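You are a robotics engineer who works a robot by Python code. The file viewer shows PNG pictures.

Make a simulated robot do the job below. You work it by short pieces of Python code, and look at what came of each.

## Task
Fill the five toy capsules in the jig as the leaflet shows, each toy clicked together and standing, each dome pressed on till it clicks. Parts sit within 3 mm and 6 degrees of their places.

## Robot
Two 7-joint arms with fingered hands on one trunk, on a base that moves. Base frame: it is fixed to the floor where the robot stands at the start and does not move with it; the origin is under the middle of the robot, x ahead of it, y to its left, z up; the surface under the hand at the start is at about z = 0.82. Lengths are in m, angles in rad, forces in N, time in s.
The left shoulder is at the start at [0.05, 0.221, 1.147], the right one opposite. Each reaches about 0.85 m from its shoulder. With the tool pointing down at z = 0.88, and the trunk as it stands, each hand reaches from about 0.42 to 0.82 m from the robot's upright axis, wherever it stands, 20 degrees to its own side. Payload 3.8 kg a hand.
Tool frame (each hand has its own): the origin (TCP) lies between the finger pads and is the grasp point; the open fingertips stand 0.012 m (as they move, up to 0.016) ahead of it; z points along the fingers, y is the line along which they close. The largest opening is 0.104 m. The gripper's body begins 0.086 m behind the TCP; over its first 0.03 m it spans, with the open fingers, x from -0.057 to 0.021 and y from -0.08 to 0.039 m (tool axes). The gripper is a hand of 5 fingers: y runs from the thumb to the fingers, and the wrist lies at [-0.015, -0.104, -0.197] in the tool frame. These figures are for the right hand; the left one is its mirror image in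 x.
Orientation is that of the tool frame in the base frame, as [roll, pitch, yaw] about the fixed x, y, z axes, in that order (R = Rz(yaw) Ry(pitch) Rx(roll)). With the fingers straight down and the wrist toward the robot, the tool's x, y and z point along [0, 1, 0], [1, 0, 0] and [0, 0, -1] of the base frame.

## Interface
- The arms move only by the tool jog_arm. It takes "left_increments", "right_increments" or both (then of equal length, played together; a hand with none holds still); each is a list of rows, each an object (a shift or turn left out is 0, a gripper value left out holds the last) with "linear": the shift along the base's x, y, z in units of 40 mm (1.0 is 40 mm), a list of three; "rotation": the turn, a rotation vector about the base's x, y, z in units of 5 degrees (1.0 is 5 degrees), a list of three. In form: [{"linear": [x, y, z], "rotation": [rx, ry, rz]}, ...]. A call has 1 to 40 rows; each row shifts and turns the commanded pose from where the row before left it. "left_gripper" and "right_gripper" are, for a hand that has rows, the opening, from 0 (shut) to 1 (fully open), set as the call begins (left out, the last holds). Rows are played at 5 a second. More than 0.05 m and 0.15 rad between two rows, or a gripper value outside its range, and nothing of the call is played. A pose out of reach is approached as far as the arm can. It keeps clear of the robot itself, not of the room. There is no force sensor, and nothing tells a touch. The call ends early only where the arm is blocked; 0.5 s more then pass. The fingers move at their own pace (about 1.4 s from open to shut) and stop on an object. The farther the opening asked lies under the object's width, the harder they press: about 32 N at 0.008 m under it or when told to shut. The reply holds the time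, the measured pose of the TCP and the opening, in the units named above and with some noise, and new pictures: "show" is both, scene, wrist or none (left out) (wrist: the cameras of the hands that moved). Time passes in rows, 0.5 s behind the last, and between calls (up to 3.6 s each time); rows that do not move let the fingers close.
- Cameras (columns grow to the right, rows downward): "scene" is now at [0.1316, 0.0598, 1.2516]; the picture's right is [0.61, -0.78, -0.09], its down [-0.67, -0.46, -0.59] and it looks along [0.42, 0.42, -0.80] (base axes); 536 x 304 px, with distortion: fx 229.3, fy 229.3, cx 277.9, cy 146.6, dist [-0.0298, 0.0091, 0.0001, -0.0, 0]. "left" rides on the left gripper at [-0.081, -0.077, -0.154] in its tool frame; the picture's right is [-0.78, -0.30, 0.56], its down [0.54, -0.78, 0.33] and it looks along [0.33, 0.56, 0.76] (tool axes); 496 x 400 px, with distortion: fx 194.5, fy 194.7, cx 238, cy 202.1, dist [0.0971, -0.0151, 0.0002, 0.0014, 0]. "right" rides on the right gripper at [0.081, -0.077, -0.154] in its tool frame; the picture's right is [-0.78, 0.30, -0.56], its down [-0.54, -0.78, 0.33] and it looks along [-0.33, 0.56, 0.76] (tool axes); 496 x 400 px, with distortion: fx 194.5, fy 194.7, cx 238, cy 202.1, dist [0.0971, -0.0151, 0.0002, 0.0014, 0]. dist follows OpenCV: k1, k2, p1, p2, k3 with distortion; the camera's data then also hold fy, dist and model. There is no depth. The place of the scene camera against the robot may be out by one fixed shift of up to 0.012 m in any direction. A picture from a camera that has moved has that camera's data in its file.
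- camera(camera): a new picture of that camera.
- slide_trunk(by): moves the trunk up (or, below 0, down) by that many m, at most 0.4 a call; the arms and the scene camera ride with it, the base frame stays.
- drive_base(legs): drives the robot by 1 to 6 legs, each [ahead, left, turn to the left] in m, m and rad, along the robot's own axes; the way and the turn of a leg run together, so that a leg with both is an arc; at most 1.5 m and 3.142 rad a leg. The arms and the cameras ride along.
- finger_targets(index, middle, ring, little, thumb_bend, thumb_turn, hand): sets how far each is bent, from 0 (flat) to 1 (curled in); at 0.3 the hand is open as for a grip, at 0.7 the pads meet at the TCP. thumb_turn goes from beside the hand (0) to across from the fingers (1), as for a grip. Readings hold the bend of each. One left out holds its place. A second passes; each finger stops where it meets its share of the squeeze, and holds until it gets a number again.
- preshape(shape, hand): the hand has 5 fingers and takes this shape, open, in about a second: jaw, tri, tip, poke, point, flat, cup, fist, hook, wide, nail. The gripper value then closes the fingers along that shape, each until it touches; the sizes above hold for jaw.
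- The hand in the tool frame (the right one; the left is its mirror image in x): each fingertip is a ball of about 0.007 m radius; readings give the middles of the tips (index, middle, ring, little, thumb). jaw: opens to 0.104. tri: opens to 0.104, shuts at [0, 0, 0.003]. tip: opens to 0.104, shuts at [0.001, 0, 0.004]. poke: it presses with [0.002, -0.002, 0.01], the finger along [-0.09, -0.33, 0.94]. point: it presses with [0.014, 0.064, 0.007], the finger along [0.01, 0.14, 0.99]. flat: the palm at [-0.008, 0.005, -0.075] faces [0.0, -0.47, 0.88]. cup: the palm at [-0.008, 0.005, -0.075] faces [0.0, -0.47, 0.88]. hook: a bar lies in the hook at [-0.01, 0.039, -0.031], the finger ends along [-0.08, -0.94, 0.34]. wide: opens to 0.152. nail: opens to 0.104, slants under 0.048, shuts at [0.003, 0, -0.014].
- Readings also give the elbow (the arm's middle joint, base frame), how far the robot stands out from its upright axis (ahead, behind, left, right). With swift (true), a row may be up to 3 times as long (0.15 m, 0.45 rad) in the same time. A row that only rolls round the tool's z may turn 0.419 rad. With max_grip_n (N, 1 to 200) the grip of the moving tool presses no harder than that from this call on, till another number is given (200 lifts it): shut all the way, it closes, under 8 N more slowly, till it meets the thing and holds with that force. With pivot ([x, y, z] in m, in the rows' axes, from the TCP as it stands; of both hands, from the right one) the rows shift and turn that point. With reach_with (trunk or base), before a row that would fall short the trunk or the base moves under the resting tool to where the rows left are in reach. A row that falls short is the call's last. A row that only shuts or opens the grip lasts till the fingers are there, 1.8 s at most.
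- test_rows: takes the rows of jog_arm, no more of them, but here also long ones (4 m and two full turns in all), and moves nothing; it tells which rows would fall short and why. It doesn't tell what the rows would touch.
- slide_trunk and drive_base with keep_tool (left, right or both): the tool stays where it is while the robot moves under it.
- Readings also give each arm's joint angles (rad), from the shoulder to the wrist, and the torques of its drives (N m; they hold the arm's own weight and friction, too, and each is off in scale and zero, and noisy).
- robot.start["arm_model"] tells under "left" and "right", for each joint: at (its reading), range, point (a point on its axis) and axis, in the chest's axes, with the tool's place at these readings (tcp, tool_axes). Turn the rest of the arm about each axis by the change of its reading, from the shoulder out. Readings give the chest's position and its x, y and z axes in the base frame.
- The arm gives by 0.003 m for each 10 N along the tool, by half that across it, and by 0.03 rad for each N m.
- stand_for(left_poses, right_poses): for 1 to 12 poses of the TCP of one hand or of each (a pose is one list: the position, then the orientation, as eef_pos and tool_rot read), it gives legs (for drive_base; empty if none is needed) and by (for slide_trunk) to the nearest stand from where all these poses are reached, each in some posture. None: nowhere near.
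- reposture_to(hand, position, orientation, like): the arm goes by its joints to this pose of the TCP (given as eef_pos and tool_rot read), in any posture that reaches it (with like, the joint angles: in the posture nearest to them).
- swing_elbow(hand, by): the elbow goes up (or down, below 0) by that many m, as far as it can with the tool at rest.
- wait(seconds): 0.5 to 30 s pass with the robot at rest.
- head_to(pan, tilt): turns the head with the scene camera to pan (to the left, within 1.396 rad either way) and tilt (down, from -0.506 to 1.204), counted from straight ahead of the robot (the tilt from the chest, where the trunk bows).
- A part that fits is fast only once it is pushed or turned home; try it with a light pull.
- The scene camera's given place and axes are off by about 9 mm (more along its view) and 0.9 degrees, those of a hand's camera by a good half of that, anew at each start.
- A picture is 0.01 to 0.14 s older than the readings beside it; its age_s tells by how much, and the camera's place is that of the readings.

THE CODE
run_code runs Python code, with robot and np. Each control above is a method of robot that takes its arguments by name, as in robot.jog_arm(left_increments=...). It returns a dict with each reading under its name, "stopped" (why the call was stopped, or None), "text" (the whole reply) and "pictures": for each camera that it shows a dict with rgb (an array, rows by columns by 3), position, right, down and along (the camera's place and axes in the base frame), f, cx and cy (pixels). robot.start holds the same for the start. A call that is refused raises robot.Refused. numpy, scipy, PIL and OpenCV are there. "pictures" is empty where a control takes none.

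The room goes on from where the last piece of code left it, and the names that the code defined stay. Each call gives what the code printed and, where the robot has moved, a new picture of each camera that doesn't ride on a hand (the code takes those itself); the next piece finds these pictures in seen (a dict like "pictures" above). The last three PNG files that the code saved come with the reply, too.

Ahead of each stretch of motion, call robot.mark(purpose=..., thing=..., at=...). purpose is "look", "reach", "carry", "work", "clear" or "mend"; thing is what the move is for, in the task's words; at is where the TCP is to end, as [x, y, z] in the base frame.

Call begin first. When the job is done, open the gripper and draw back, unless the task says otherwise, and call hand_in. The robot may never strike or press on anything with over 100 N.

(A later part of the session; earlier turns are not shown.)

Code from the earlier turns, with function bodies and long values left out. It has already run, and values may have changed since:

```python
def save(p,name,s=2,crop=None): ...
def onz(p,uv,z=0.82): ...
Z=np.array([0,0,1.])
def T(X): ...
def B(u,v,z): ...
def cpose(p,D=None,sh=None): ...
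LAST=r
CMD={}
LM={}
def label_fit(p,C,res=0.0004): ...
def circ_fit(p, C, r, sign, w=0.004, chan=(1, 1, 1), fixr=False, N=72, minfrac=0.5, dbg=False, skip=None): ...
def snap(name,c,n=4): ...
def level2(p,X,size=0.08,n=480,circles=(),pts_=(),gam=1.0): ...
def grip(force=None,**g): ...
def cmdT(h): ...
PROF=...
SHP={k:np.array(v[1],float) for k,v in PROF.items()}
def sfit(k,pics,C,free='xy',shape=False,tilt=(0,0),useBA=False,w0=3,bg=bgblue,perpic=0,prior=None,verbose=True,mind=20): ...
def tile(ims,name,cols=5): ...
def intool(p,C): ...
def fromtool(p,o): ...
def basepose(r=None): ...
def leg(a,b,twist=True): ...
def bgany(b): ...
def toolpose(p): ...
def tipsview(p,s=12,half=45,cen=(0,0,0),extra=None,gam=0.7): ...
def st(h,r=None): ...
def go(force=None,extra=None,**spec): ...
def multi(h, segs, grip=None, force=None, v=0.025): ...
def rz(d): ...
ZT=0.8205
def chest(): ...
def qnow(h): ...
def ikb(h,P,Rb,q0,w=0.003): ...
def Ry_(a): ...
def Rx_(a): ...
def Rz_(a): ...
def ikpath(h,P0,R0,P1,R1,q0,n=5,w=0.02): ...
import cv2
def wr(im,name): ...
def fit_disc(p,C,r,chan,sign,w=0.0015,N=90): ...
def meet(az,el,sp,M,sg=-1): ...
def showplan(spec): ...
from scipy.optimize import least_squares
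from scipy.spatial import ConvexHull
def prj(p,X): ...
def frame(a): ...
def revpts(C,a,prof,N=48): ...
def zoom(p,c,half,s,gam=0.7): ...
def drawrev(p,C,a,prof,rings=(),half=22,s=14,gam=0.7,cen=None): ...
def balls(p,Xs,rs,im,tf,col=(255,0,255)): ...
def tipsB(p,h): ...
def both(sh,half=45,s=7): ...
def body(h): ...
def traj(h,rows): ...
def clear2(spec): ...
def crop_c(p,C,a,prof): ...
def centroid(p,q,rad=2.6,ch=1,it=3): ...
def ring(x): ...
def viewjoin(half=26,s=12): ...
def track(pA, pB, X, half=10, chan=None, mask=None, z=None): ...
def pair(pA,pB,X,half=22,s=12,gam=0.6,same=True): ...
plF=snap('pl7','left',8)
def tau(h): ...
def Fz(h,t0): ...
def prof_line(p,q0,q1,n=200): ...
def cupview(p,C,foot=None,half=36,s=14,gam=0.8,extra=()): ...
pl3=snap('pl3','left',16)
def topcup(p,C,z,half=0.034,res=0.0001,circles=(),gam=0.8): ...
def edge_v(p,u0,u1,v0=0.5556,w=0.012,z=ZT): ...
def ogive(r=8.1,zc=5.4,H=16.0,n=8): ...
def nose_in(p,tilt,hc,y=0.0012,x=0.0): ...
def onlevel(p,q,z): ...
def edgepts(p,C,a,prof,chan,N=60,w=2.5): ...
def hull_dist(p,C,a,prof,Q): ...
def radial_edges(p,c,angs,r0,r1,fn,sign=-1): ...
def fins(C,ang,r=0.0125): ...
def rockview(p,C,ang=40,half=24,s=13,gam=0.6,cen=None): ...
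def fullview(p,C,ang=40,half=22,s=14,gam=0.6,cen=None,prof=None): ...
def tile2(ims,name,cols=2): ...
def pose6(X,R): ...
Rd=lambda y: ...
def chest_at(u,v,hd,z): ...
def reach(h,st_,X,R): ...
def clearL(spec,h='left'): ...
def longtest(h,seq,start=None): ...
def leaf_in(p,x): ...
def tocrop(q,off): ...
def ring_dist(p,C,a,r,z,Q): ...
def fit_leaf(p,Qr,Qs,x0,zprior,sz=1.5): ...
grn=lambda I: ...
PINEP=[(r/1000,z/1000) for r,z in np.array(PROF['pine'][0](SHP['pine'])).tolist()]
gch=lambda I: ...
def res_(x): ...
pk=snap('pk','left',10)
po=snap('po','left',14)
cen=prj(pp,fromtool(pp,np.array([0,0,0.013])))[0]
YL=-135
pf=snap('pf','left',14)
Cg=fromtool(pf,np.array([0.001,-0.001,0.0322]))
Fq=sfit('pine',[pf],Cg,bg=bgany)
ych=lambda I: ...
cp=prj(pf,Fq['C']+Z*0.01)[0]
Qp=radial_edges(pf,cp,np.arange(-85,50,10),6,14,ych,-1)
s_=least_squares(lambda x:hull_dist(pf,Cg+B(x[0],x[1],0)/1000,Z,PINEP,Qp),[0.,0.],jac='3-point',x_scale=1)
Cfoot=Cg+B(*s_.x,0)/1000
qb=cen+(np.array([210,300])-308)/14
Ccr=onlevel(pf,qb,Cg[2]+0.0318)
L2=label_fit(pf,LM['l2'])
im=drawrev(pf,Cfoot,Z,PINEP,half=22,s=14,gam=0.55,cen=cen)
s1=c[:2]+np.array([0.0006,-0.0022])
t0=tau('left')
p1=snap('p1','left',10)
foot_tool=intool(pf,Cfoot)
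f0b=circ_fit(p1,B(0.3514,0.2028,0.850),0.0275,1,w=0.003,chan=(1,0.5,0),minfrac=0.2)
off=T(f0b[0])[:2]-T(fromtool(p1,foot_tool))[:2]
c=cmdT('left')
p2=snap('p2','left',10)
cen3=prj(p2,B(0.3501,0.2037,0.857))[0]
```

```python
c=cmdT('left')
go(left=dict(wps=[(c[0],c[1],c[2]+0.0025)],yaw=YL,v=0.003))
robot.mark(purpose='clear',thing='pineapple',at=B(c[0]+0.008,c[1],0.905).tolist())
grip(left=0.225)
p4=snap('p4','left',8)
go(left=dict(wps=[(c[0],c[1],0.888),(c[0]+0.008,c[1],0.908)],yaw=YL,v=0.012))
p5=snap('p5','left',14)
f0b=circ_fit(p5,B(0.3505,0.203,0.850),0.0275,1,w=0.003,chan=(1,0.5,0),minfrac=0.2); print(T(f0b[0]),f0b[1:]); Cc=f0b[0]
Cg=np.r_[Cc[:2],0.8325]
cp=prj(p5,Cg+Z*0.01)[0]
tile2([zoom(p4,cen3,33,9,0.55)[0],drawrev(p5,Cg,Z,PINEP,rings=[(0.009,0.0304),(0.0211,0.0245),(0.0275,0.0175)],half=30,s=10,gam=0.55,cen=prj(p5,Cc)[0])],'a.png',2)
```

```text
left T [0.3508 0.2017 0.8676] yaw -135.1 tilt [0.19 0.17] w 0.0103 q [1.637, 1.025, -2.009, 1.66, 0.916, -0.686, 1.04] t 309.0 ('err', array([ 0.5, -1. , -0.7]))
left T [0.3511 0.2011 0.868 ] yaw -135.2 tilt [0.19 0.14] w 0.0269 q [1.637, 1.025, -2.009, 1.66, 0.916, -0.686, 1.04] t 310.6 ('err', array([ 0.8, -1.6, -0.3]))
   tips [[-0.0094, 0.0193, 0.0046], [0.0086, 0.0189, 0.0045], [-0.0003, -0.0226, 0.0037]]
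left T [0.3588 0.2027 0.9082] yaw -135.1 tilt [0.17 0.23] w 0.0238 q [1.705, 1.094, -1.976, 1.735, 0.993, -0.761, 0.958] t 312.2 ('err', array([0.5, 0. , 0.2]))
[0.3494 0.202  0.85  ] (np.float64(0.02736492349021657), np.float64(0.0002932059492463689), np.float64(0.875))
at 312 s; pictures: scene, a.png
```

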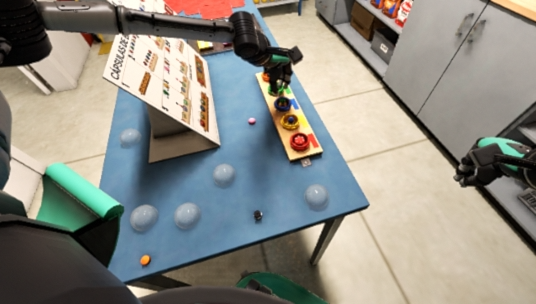

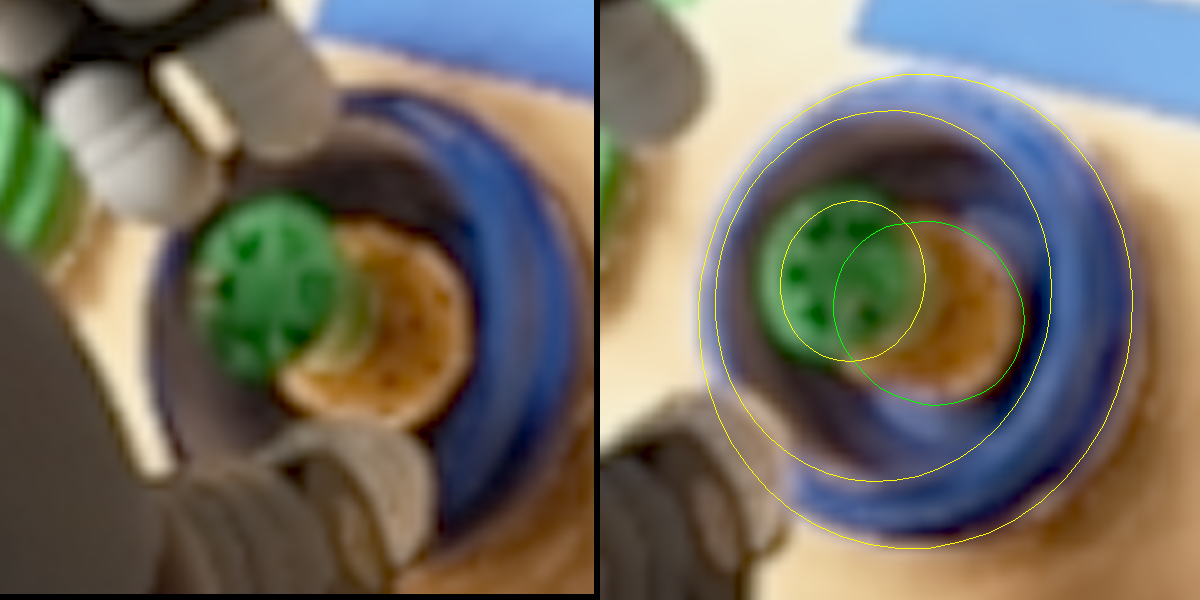

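```python
PINKP=[(r/1000,z/1000) for r,z in np.array(PROF['pink'][0](SHP['pink'])).tolist()]; print(np.round(np.array(PINKP)*1000,1).tolist())
CONEP=[(r/1000,z/1000) for r,z in np.array(PROF['cone'][0](SHP['cone'])).tolist()]; print(np.round(np.array(CONEP)*1000,1).tolist())
OTOPP=[(r/1000,z/1000) for r,z in np.array(PROF['otop'][0](SHP['otop'])).tolist()]; print(np.round(np.array(OTOPP)*1000,1).tolist())
for y in (-135,-150,-165):
    longtest('left',[((0.452,0.22,0.87),-135),((0.452,0.22,0.833),-135),((0.50,0.33,0.875),-140),((0.57,0.38,0.875),-155),((0.66,0.39,0.875),-170),((0.78,0.39,0.875),(y-170)/2),((0.82,0.395,0.872),y),((0.82,0.395,0.84),y),((0.78,0.39,0.885),(y-170)/2),((0.66,0.39,0.885),-170),((0.54,0.37,0.885),-150),((0.351,0.127,0.9),-135),((0.351,0.127,0.865),-135)])
ims=[]
for p in (pl3,pF if 'pF' in globals() else plF,pk,po):
    ims.append(level2(p,B(0.452,0.22,ZT+0.007),size=0.04,n=400,gam=0.7))
tile(ims,'a.png',4)
```

```text
[[0.0, 0.0], [0.0, 0.0], [0.0, 0.0], [0.0, 0.0], [0.0, 0.0], [0.0, 0.0], [0.0, 0.0], [0.0, 0.0], [0.0, 0.0], [0.0, 0.0]]
[[6.9, 0.0], [9.0, 13.9], [10.5, 16.2], [10.5, 16.9]]
[[8.2, 0.0], [8.2, 8.6], [0.3, 15.0]]
every row is in reach
leaflet [82, 65, 56, 45, 39, 47, 115, 155, 111, 46, 37, 56, 169]
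every row is in reach
leaflet [82, 65, 56, 45, 39, 47, 114, 150, 110, 46, 37, 56, 169]
every row is in reach
leaflet [82, 65, 56, 45, 39, 47, 113, 147, 109, 46, 37, 56, 169]
at 312 s; pictures: scene, a.png
```

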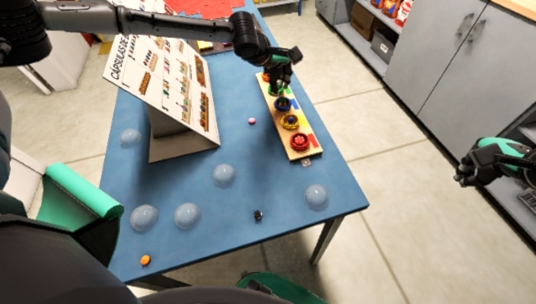

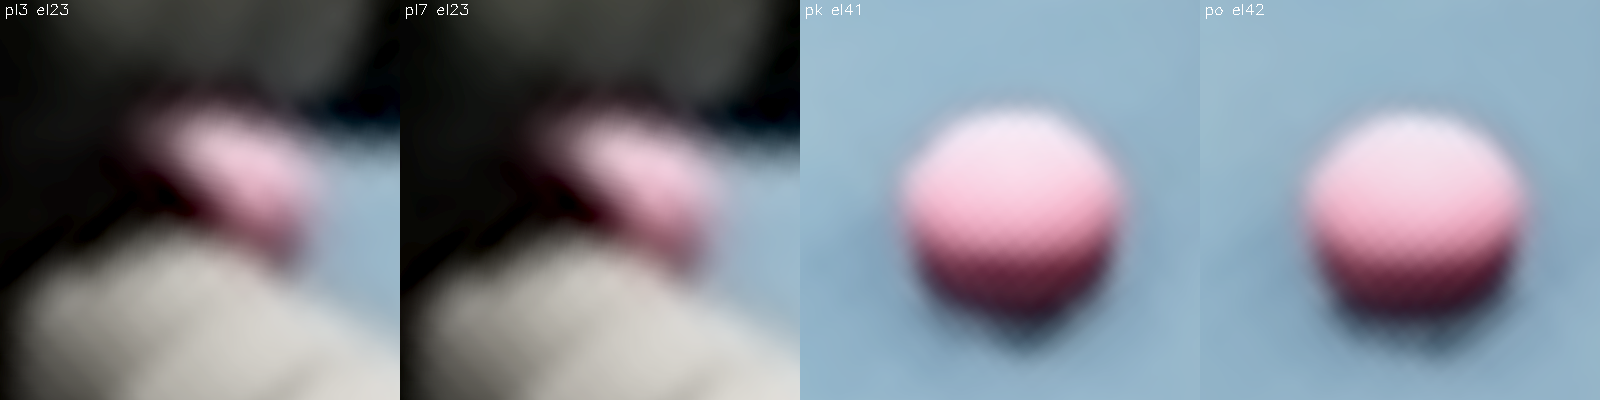

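```python
PINKP=[tuple(x) for x in np.array(PROF['pink'][0](SHP['pink'])).tolist()]; print(np.round(np.array(PINKP)*1000,1).tolist())
YL=-135
robot.mark(purpose='reach',thing='pink scoop',at=B(0.452,0.221,0.8335).tolist())
go(left=dict(wps=[(0.42,0.213,0.895),(0.4515,0.221,0.866)],yaw=YL,v=0.025,grip=0.30))
pl=snap('pl','left',12)
Fk=sfit('pink',[pl],B(0.452,0.221,ZT),bg=bgany); print(intool(pl,Fk['C']))
wr(drawrev(pl,Fk['C'],Z,PINKP,half=20,s=14,gam=0.7),'a.png')
```

```text
[[10.6, 0.0], [10.6, 6.8], [10.5, 7.7], [10.3, 8.6], [10.0, 9.6], [9.6, 10.5], [9.0, 11.5], [8.2, 12.4], [7.0, 13.4], [5.1, 14.3]]
left T [0.4514 0.2199 0.8651] yaw -135.2 tilt [0.11 0.22] w 0.0304 q [1.641, 1.37, -2.044, 1.927, 0.808, -0.661, 0.984] t 314.0 ('err', array([-0.1, -1.1, -0.9]))
code42:25: RuntimeWarning: invalid value encountered in divide
  cs=ndi.gaussian_filter1d(c,7,axis=0,mode='wrap');tg=np.roll(cs,-1,0)-np.roll(cs,1,0);nr=np.c_[tg[:,1],-tg[:,0]];nr/=np.linalg.norm(nr,axis=1,keepdims=True)
pink T [0.452  0.221  0.8205] tilt [0. 0.] sd [20. 20.  0.  0.  0.] shape [10.6  6.8 14.3] [('pl', np.float64(0.0), None, None)]
[-0.0003 -0.001   0.0446]
at 314 s; pictures: scene, a.png
```

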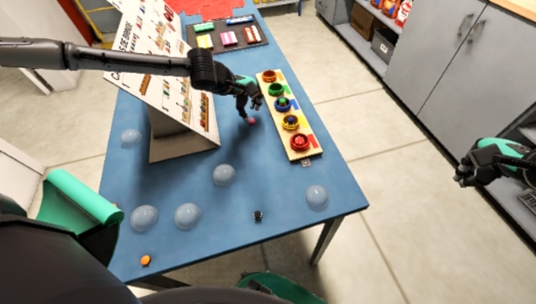

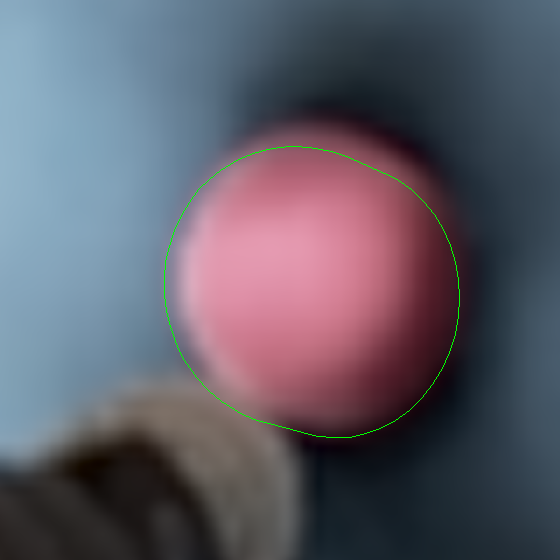

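```python
def revfit(p,C,prof,fn,angs,sign=-1,w=3.0,a=None,show=None):
    a=Z if a is None else a
    for it in range(2):
        q=prj(p,revpts(C,a,prof,72)); eq=ConvexHull(q).equations; c=q[ConvexHull(q).vertices].mean(0); Q=[]
        for an in angs:
            dv=np.array([np.cos(np.radians(an)),np.sin(np.radians(an))]); den=eq[:,:2]@dv
            r=np.min(np.where(den>1e-6,-(eq[:,:2]@c+eq[:,2])/np.where(den>1e-6,den,1),1e9))
            Q.append(radial_edges(p,c,[an],r-w,r+w,fn,sign)[0])
        Q=np.array(Q)
        s=least_squares(lambda x:hull_dist(p,C+B(x[0],x[1],0)/1000,a,prof,Q)-x[2],[0.,0.,0.],jac='3-point',x_scale=1,loss='soft_l1',f_scale=0.4) if np.ptp(angs)>230 else least_squares(lambda x:hull_dist(p,C+B(x[0],x[1],0)/1000,a,prof,Q),[0.,0.],jac='3-point',x_scale=1,loss='soft_l1',f_scale=0.4)
        C=C+B(s.x[0],s.x[1],0)/1000
    print('revfit',T(C),'tool',intool(p,C),'rms',s.fun.std().round(2),'dil',s.x[2:].round(2))
    im=drawrev(p,C,a,prof,half=20,s=14,gam=0.6,cen=c)
    for x in (Q-c+20)*14: cv2.circle(im,tuple(np.round(x).astype(int).tolist()),2,(255,0,0),-1)
    return C,im
pch=lambda I:I[:,0]-I[:,1]
Ck,im=revfit(pl,B(0.451,0.221,ZT),PINKP,pch,np.r_[-190:100:10])
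o=intool(pl,Ck); c=cmdT('left'); dxy=T(CMD['left'][1]@np.array([o[0],o[1]-0.0002,0])); s1=c[:2]+dxy[:2]
go(left=dict(wps=[(s1[0],s1[1],0.852),(s1[0],s1[1],0.837)],yaw=YL,v=0.01,blend=0.006))
t0=tau('left'); pa0=snap('pa0','left',8)
Ck2,im2=revfit(pa0,Ck,PINKP,pch,np.r_[-200:50:10])
tile([im,im2],'a.png',2)
```

```text
revfit [0.4507 0.2215 0.8205] tool [-0.0016 -0.0004  0.0446] rms 0.28 dil [-0.52]
left T [0.4513 0.2223 0.8366] yaw -135.2 tilt [0.11 0.24] w 0.0304 q [1.567, 1.323, -2.049, 1.88, 0.716, -0.611, 1.075] t 315.3 ('err', array([ 0.5, -0.3, -0.4]))
revfit [0.4504 0.2205 0.8205] tool [0.0006 0.0019 0.0161] rms 0.12 dil [-0.44]
at 315 s; pictures: scene, a.png
```

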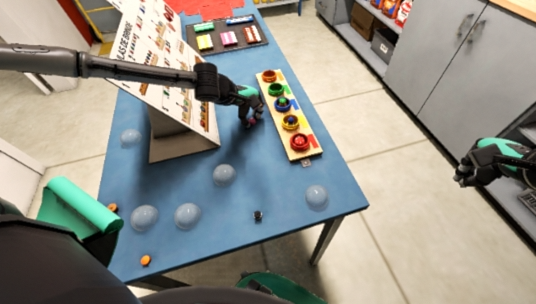

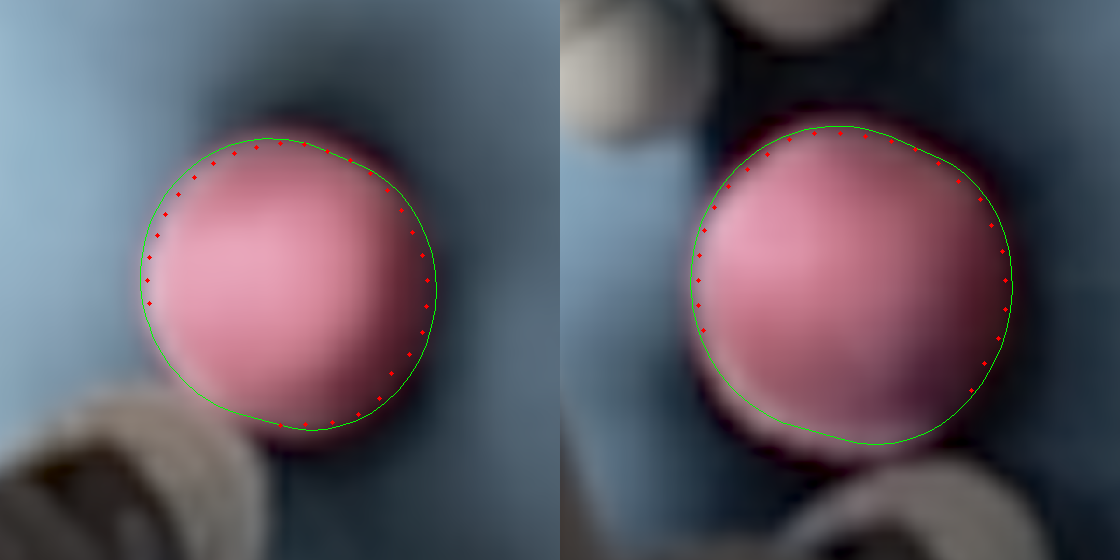

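```python
c=cmdT('left'); dxy=T(CMD['left'][1]@np.array([0.0005,0.0010,0])); s1=c[:2]+dxy[:2]
go(left=dict(wps=[(s1[0],s1[1],0.8334)],yaw=YL,v=0.002))
print(Fz('left',t0))
pa=snap('pa','left',8)
grip(force=1.5,left=0.0)
pb=snap('pb','left',8)
robot.mark(purpose='carry',thing='pink scoop onto the cone',at=B(0.82,0.395,0.851).tolist())
go(left=dict(wps=[(s1[0],s1[1],0.840),(0.465,0.26,0.8425)],yaw=YL,v=0.01,blend=0.005))
print(LAST['left_grip_width'],LAST['left_fingertips'])
pc=snap('pc','left',10)
tile2([tipsview(p,s=9,half=28,cen=(0,0,0.004),gam=0.6) for p in (pa,pb,pc)],'a.png',3)
```

```text
left T [0.4514 0.2223 0.8319] yaw -135.1 tilt [0.26 0.23] w 0.0304 q [1.559, 1.314, -2.049, 1.868, 0.712, -0.604, 1.08] t 316.1 ('err', array([ 0.9,  0.8, -1.5]))
0.2
left T [0.4513 0.2225 0.8324] yaw -135.1 tilt [0.23 0.2 ] w 0.015 q [1.56, 1.316, -2.049, 1.869, 0.712, -0.604, 1.08] t 317.4 ('err', array([ 0.9,  1. , -1. ]))
   tips [[-0.0099, 0.0139, 0.0035], [0.009, 0.0143, 0.0047], [0.0, -0.0158, 0.0033]]
left T [0.4642 0.2596 0.8424] yaw -135.2 tilt [0.05 0.18] w 0.0145 q [1.539, 1.412, -2.032, 2.039, 0.611, -0.681, 1.148] t 319.1 ('err', array([-0.8, -0.4, -0.1]))
0.0145 [[-0.0099, 0.0139, 0.0035], [0.009, 0.0143, 0.0047], [0.0254, -0.0067, -0.0584], [0.0358, -0.0081, -0.0639], [0.0004, -0.0151, 0.003]]
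at 319 s; pictures: scene, a.png
```

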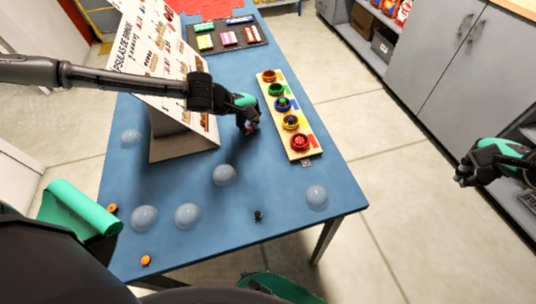

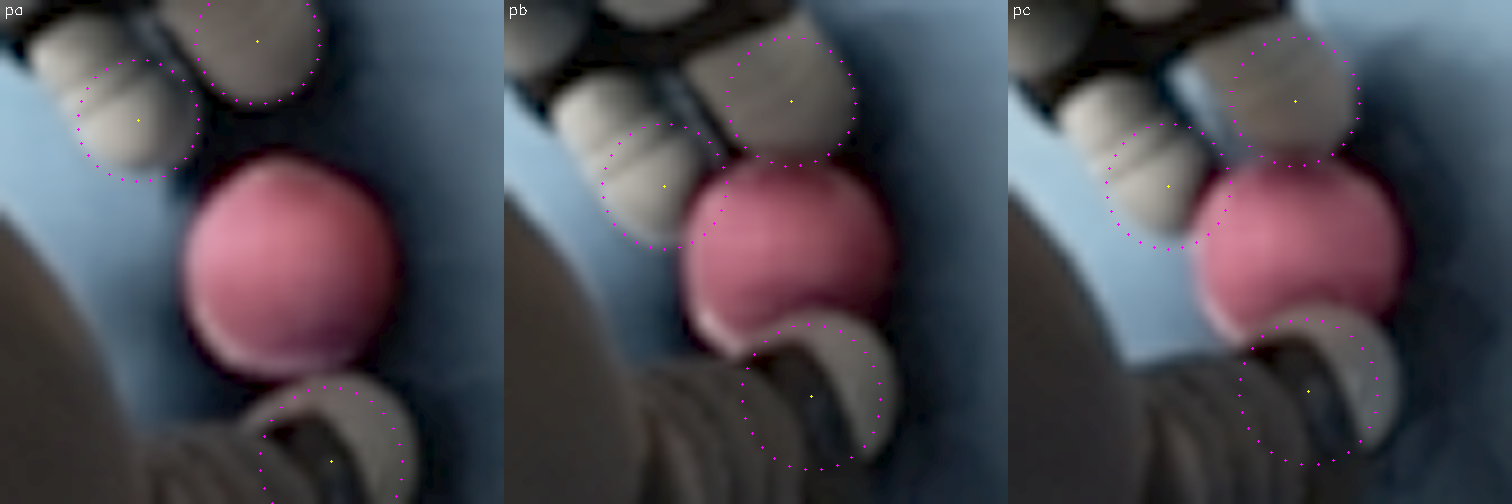

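```python
go(left=dict(wps=[(0.487,0.335,0.85)],yaw=-140,v=0.012))
print(LAST['left_grip_width'],LAST['left_fingertips'])
pd_=snap('pd','left',10)
cenK=prj(pc,fromtool(pc,np.array([0,0,0.005])))[0]
tile2([zoom(p,cenK,18,15,0.6)[0] for p in (pb,pc,pd_)],'a.png',3)
```

```text
left T [0.4885 0.3337 0.8488] yaw -140.2 tilt [0.25 0.29] w 0.0145 q [1.477, 1.552, -2.035, 2.293, 0.456, -0.737, 1.18] t 321.3 ('err', array([ 1.5, -1.3, -1.2]))
0.0145 [[-0.0099, 0.0139, 0.0035], [0.009, 0.0143, 0.0047], [0.0254, -0.0067, -0.0584], [0.0358, -0.0081, -0.0639], [0.0004, -0.0151, 0.003]]
at 321 s; pictures: scene, a.png
```

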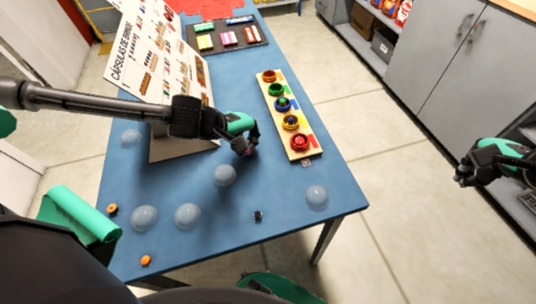

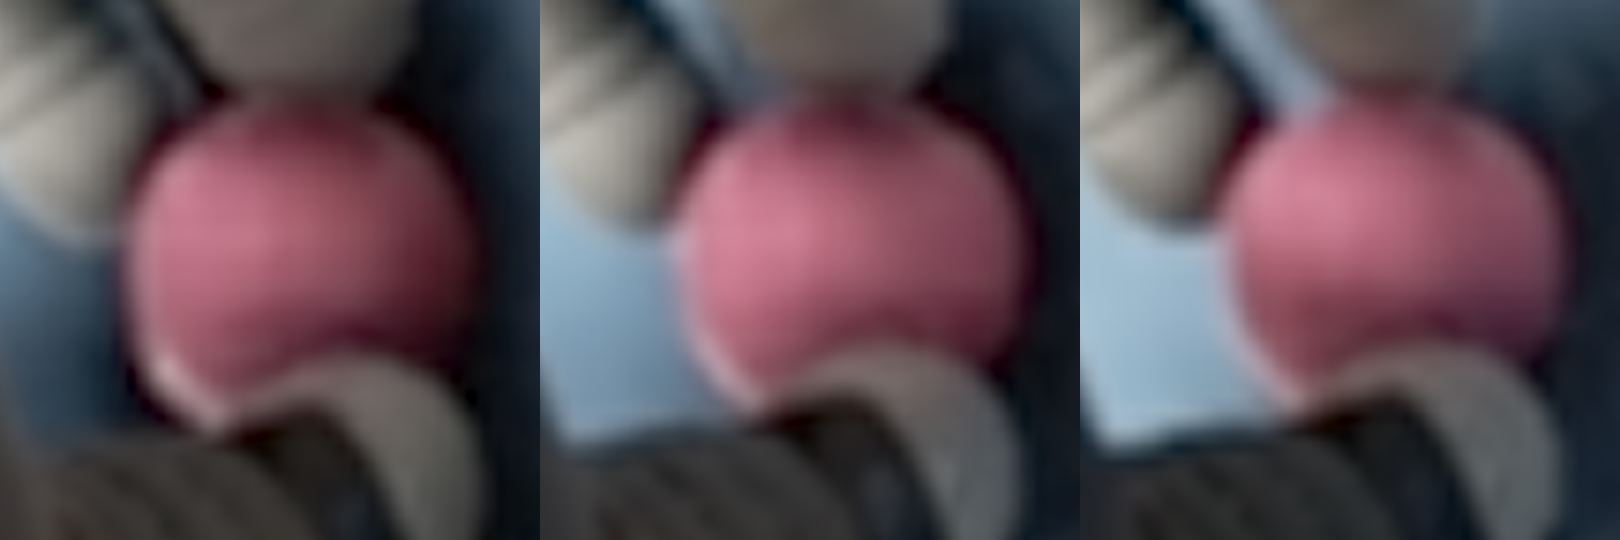

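```python
YL=-150
segs=[([(0.505,0.36,0.875),(0.57,0.385,0.879)],-155),([(0.66,0.39,0.879)],-168),([(0.78,0.394,0.879),(0.8195,0.397,0.876)],YL)]
multi('left',segs,v=0.028)
print(LAST['left_grip_width'],LAST['left_fingertips'])
pf=snap('pf','left',16); save(pf,'b.png',2)
tile2([tipsview(pf,s=8,half=38,cen=(0,0,0.02),gam=0.6),zoom(pf,cenK,18,15,0.6)[0]],'a.png',2)
```

```text
left T [0.8195 0.3975 0.8751] yaw -150.1 tilt [0.08 0.13] w 0.0138 q [1.089, 2.56, -2.051, 2.197, 2.754, -0.436, -1.803] t 324.8 ('err', array([-0. ,  0.5, -0.9]))
0.0138 [[-0.0099, 0.0139, 0.0035], [0.0092, 0.0118, 0.0035], [0.0254, -0.0067, -0.0584], [0.0358, -0.0081, -0.0639], [-0.0003, -0.0132, 0.0024]]
at 325 s; pictures: scene, b.png, a.png
```

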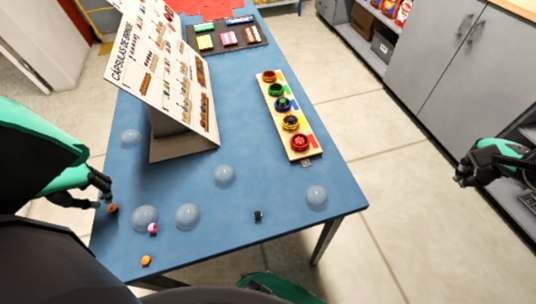

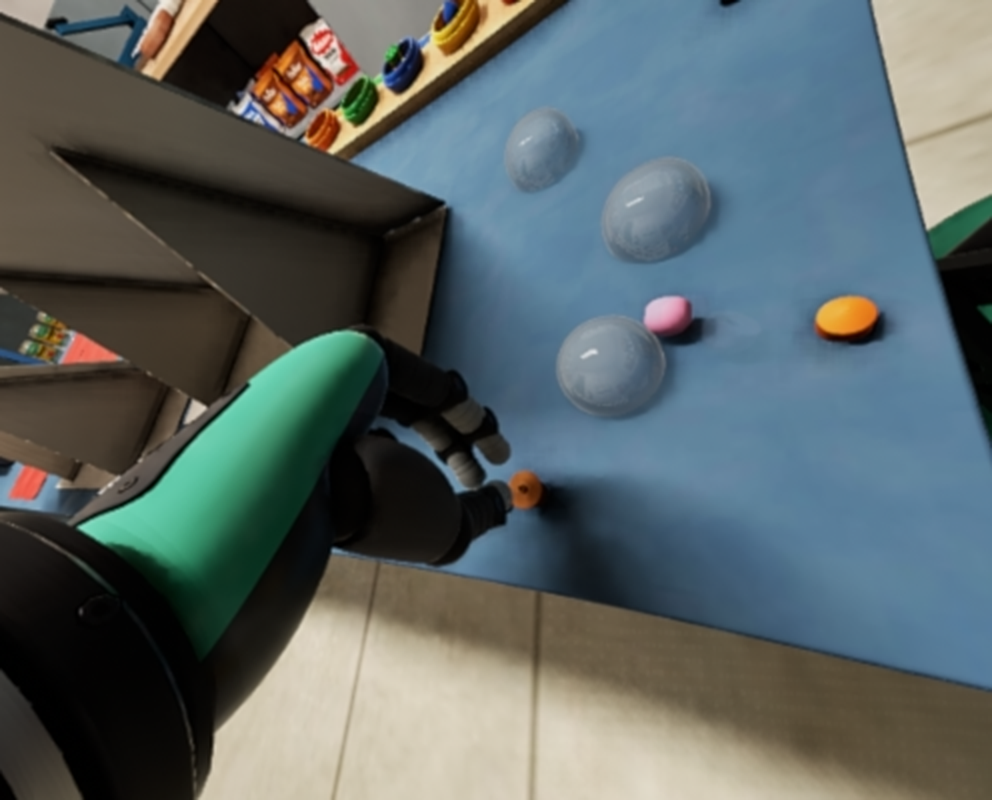

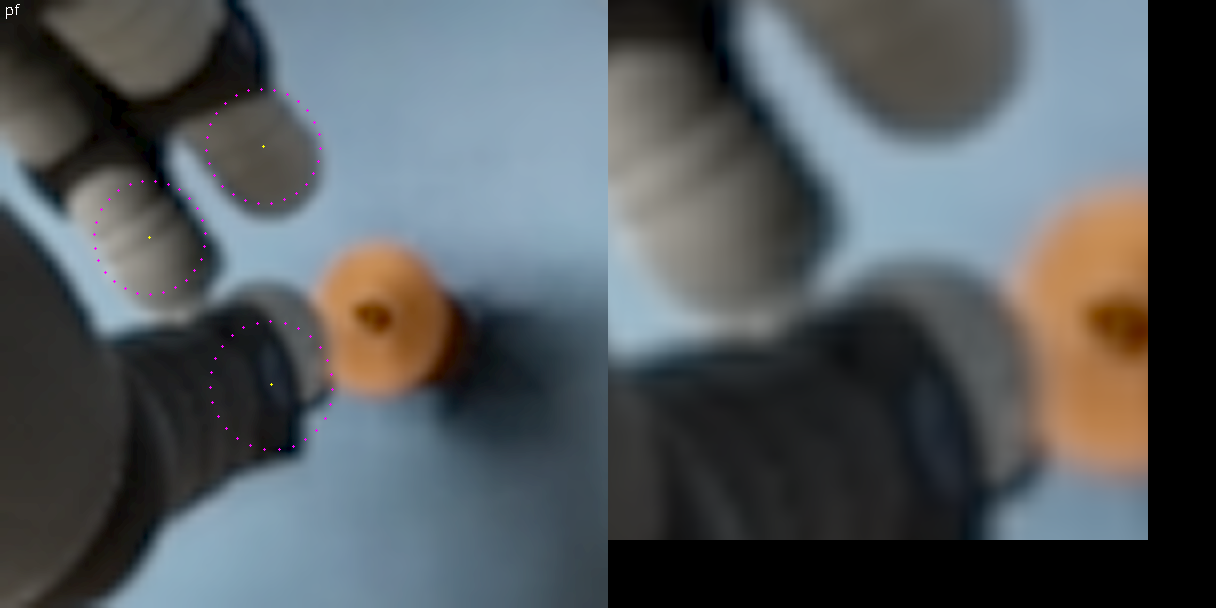

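```python
pf2=snap('pf2','left',16); ps=snap('ps','scene',10)
q=np.array([667,316])/2
Xp=onlevel(pf2,q,ZT+0.009); print(T(Xp))
tile2([zoom(pf,q,30,10,0.7)[0],zoom(pf2,q,30,10,0.7)[0],level2(pf2,Xp,size=0.06,n=600,gam=0.7),level2(ps,Xp,size=0.08,n=600,gam=0.7)],'a.png',2)
print(T(cpose(pf2)[0]),T(cpose(ps)[0]))
```

```text
[0.7234 0.4696 0.8295]
[0.8452 0.5014 1.0297] [0.5023 0.6915 1.329 ]
at 325 s; pictures: a.png
```

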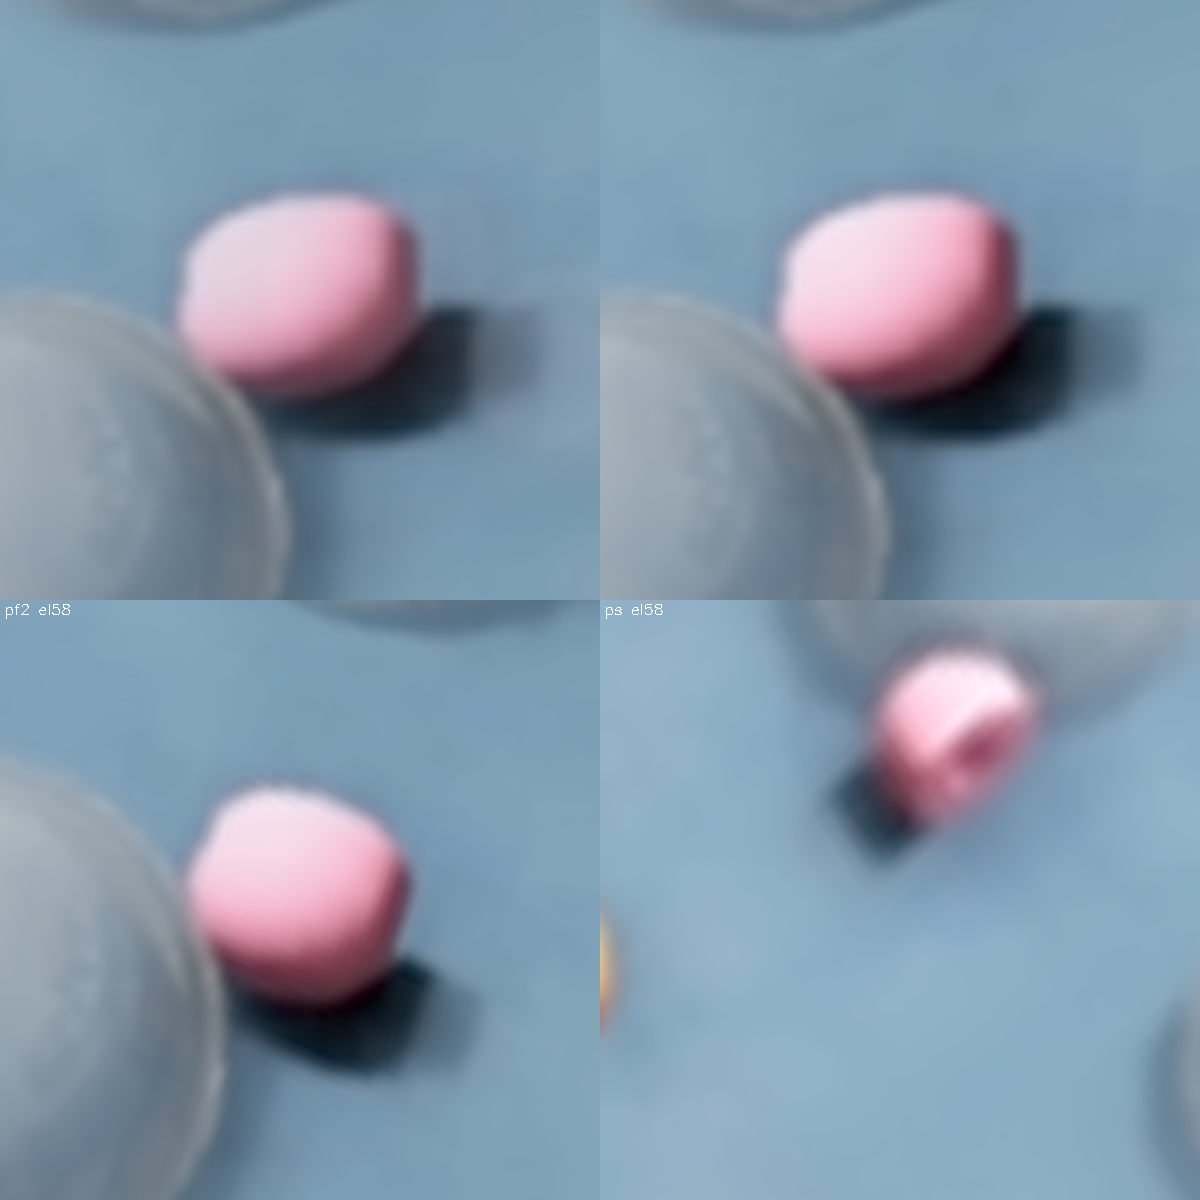

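```python
for q in [(385,103),(420,135),(470,180),(490,200),(340,55)]:
    print(q,T(onz(ps,q,0.0)))
print(LAST['stands out'],T(np.array(LAST['right_elbow'])),T(np.array(LAST['left_elbow'])))
lg=leg(basepose(),(0.27,0.845,-115)); print(lg)
for st_ in [(0.27,0.845,-115,1.22),(0.27,0.845,-115,1.28),(0.29,0.85,-108,1.22)]:
    TG={'cone-150':((0.82,0.397,0.875),-150),'cone':((0.82,0.397,0.84),-80),'pink':((0.723,0.47,0.834),-95),'h3':((0.351,0.127,0.863),-125),'h4':((0.352,0.052,0.863),-120),'d5':((0.80,0.179,0.835),-100),'otop':((0.742,0.531,0.833),-90),'otop60':((0.742,0.531,0.833),-60),'strp':((0.5,0.506,0.85),-150),'d2':((0.652,0.464,0.835),-100),'d4':((0.355,0.502,0.835),-170)}
    print(st_,{k:reach('left',st_,X,Rd(y)) for k,(X,y) in TG.items()})
save(ps,'a.png',2)
```

```text
(385, 103) [-0.7544 -0.4712  0.    ]
(420, 135) [-0.8019 -0.0783  0.    ]
(470, 180) [-0.8597  0.3461  0.    ]
(490, 200) [-0.868   0.4955  0.    ]
(340, 55) [-0.7339 -1.2752  0.    ]
[0.517, 0.365, 0.563, 0.535] [0.1021 1.0105 1.1387] [0.9568 0.6333 1.328 ]
[0.1271705849337123, -0.25459697612617993, 0.35787136020652127]
(0.27, 0.845, -115, 1.22) {'cone-150': (0.0, 0.36, 1.08), 'cone': (0.0, 0.73, 1.68), 'pink': (0.0, 0.45, 2.04), 'h3': (0.0, 1.11, 1.21), 'h4': (0.0, 0.54, 0.6), 'd5': (0.0, 0.54, 0.59), 'otop': (0.1, 0.22, 2.09), 'otop60': (0.1, 0.23, 2.25), 'strp': (0.1, 0.1, 2.39), 'd2': (0.0, 0.29, 2.21), 'd4': (0.1, 0.11, 2.39)}
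(0.27, 0.845, -115, 1.28) {'cone-150': (0.0, 0.46, 0.91), 'cone': (0.0, 0.71, 1.53), 'pink': (0.0, 0.6, 1.9), 'h3': (0.0, 0.91, 0.97), 'h4': (16.3, 0.14, 0.2), 'd5': (12.6, 0.14, 0.2), 'otop': (0.2, 0.0, 1.95), 'otop60': (0.1, 0.38, 2.1), 'strp': (0.0, 0.27, 2.22), 'd2': (0.1, 0.44, 2.05), 'd4': (0.0, 0.3, 2.19)}
(0.29, 0.85, -108, 1.22) {'cone-150': (0.0, 0.46, 1.16), 'cone': (0.0, 0.76, 1.73), 'pink': (0.0, 0.4, 2.09), 'h3': (0.0, 0.93, 0.99), 'h4': (15.6, 0.14, 0.2), 'd5': (0.0, 0.51, 0.56), 'otop': (0.0, 0.33, 2.16), 'otop60': (0.1, 0.19, 2.3), 'strp': (0.1, 0.12, 2.38), 'd2': (0.0, 0.26, 2.23), 'd4': (0.0, 0.2, 2.3)}
at 325 s; pictures: a.png
```

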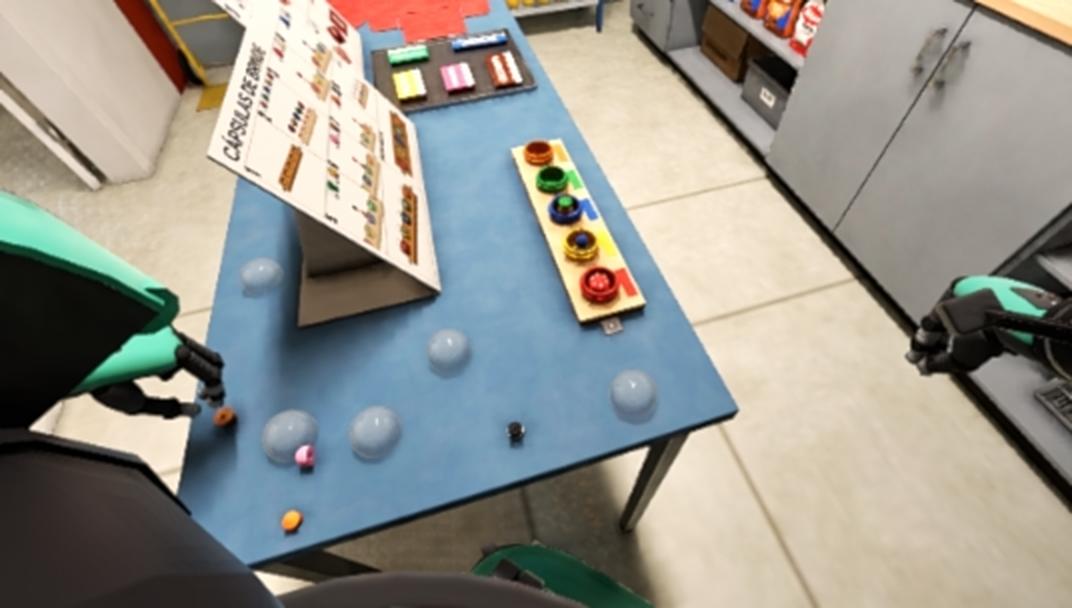

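```python
import inspect
print(lg)
print(st() if False else '')
print(LAST.keys())
```

```text
[0.1271705849337123, -0.25459697612617993, 0.35787136020652127]

dict_keys(['stopped', 'text', 'time_s', 'left_eef_pos', 'left_tool_rot', 'left_grip_width', 'left_shape', 'left_bend', 'left_fingertips', 'left_joint angles', 'left_joint torques', 'left_elbow', 'right_eef_pos', 'right_tool_rot', 'right_grip_width', 'right_shape', 'right_bend', 'right_fingertips', 'right_joint angles', 'right_joint torques', 'right_elbow', "left joints allow a turn about the tool's z of", 'trunk travel left (down, up)', 'robot x, y, heading', 'stands out', 'chest position', 'chest axes', 'head pan, tilt', 'pictures'])
at 325 s; pictures: none, as the robot has not moved
```

```python
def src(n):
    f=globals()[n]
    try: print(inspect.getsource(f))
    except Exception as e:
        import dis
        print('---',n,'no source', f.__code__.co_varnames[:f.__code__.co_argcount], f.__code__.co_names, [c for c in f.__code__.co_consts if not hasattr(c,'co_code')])
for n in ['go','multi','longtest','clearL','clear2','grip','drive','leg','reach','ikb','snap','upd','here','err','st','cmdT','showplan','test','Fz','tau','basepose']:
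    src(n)
print(LAST['text'])
```

```text
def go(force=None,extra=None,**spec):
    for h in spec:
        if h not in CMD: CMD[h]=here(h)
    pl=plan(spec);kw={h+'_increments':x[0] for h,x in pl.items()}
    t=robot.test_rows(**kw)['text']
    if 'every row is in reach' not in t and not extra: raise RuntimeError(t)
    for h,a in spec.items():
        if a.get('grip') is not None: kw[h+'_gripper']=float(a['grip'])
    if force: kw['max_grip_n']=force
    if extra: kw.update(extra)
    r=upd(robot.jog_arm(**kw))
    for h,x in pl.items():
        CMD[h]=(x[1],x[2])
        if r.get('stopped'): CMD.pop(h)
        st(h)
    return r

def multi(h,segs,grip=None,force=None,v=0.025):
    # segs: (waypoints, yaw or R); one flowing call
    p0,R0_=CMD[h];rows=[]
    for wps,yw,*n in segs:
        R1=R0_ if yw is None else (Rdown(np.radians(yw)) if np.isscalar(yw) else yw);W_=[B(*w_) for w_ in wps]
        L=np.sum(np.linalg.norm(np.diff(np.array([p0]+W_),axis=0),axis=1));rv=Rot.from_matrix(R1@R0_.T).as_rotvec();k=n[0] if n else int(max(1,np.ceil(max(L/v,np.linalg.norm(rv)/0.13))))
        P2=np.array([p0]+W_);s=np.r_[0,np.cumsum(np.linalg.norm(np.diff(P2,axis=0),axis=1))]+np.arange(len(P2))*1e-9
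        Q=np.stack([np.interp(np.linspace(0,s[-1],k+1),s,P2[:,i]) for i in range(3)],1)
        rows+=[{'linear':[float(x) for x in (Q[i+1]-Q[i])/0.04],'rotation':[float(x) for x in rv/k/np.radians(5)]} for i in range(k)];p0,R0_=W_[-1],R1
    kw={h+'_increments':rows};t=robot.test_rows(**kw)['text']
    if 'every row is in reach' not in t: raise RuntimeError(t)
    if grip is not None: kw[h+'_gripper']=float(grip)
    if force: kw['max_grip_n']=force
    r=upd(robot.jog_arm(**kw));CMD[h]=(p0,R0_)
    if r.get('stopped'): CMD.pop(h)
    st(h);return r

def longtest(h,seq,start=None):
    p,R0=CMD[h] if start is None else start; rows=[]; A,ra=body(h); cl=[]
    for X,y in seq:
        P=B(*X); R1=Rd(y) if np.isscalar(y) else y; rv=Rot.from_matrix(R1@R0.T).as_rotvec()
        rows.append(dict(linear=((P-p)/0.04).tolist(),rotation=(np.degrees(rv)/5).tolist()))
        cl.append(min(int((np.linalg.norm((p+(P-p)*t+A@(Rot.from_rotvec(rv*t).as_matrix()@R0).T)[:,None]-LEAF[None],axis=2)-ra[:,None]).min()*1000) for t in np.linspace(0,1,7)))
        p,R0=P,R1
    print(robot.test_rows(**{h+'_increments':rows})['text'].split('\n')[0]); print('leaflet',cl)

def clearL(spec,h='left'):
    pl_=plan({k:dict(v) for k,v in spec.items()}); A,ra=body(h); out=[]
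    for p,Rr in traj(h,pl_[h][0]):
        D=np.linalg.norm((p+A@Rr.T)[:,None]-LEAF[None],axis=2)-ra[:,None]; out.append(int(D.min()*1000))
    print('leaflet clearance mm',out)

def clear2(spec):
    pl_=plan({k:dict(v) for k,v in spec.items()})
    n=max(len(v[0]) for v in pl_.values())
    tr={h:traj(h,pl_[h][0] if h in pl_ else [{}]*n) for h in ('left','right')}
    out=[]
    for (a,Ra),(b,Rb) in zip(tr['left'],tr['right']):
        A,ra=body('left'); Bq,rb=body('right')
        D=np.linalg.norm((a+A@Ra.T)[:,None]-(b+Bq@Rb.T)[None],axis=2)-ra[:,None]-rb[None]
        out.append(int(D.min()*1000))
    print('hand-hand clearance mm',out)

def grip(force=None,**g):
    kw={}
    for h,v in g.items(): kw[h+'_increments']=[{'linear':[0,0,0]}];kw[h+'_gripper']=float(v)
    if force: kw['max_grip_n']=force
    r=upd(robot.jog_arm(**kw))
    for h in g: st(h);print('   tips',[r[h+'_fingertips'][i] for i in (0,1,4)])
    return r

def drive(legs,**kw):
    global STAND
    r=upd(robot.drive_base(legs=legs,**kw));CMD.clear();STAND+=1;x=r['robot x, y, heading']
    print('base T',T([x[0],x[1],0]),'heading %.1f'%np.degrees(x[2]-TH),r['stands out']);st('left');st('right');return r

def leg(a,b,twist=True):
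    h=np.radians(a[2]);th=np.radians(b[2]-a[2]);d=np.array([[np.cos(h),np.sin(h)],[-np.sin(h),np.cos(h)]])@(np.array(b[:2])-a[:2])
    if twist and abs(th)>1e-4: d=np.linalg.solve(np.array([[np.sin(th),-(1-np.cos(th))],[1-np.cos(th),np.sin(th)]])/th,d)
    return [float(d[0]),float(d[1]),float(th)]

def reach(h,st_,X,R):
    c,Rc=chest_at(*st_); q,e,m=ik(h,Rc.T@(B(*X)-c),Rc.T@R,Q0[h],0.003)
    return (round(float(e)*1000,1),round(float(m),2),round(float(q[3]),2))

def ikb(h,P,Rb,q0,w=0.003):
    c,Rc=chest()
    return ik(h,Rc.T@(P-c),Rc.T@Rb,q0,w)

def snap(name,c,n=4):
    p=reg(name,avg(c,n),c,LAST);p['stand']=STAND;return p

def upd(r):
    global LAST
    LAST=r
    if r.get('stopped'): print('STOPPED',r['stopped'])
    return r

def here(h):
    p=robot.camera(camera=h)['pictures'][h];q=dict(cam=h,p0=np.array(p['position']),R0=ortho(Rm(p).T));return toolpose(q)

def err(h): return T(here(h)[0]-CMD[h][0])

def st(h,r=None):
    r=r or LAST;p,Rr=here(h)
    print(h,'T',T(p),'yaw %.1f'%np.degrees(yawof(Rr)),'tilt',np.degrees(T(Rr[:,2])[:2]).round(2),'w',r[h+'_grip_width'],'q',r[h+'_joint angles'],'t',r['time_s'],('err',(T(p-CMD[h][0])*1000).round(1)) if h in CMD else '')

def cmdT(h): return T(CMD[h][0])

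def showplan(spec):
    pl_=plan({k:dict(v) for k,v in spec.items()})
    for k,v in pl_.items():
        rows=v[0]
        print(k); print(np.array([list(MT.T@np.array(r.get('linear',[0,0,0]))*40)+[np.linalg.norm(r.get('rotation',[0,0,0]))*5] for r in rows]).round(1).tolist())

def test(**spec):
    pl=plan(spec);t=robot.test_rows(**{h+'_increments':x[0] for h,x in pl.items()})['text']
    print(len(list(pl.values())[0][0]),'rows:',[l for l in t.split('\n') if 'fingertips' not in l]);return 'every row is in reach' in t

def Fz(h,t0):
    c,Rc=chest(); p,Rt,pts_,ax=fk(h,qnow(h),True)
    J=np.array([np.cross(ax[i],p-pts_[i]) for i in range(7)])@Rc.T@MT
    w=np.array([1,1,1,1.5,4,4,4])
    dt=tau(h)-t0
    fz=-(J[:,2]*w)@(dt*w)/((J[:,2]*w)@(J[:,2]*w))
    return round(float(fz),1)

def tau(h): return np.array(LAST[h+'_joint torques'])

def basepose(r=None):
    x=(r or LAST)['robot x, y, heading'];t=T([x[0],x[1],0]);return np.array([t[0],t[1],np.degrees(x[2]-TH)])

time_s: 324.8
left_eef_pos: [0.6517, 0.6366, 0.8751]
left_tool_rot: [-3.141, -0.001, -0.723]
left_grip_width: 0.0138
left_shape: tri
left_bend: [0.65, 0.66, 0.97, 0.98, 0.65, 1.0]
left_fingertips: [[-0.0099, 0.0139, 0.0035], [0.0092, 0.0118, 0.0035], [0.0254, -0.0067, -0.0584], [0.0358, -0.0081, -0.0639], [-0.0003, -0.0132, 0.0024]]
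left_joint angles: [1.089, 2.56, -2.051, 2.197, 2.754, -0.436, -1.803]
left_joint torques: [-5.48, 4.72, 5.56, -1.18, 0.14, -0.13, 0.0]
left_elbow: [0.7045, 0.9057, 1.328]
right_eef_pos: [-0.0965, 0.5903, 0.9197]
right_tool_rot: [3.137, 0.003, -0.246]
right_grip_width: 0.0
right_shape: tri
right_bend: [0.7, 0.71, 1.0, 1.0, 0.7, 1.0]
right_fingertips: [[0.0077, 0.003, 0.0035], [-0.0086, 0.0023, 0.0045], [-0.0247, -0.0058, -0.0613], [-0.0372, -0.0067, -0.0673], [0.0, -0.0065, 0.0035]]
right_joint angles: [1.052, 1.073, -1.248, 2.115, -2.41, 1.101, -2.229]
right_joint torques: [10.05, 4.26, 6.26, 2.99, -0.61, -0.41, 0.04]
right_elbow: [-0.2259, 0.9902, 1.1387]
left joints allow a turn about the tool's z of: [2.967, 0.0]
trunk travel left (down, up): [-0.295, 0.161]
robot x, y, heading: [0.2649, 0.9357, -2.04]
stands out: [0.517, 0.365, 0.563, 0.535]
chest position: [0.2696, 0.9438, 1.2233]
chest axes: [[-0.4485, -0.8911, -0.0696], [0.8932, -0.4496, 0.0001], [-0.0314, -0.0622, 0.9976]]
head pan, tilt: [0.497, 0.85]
at 325 s; pictures: none, as the robot has not moved
```

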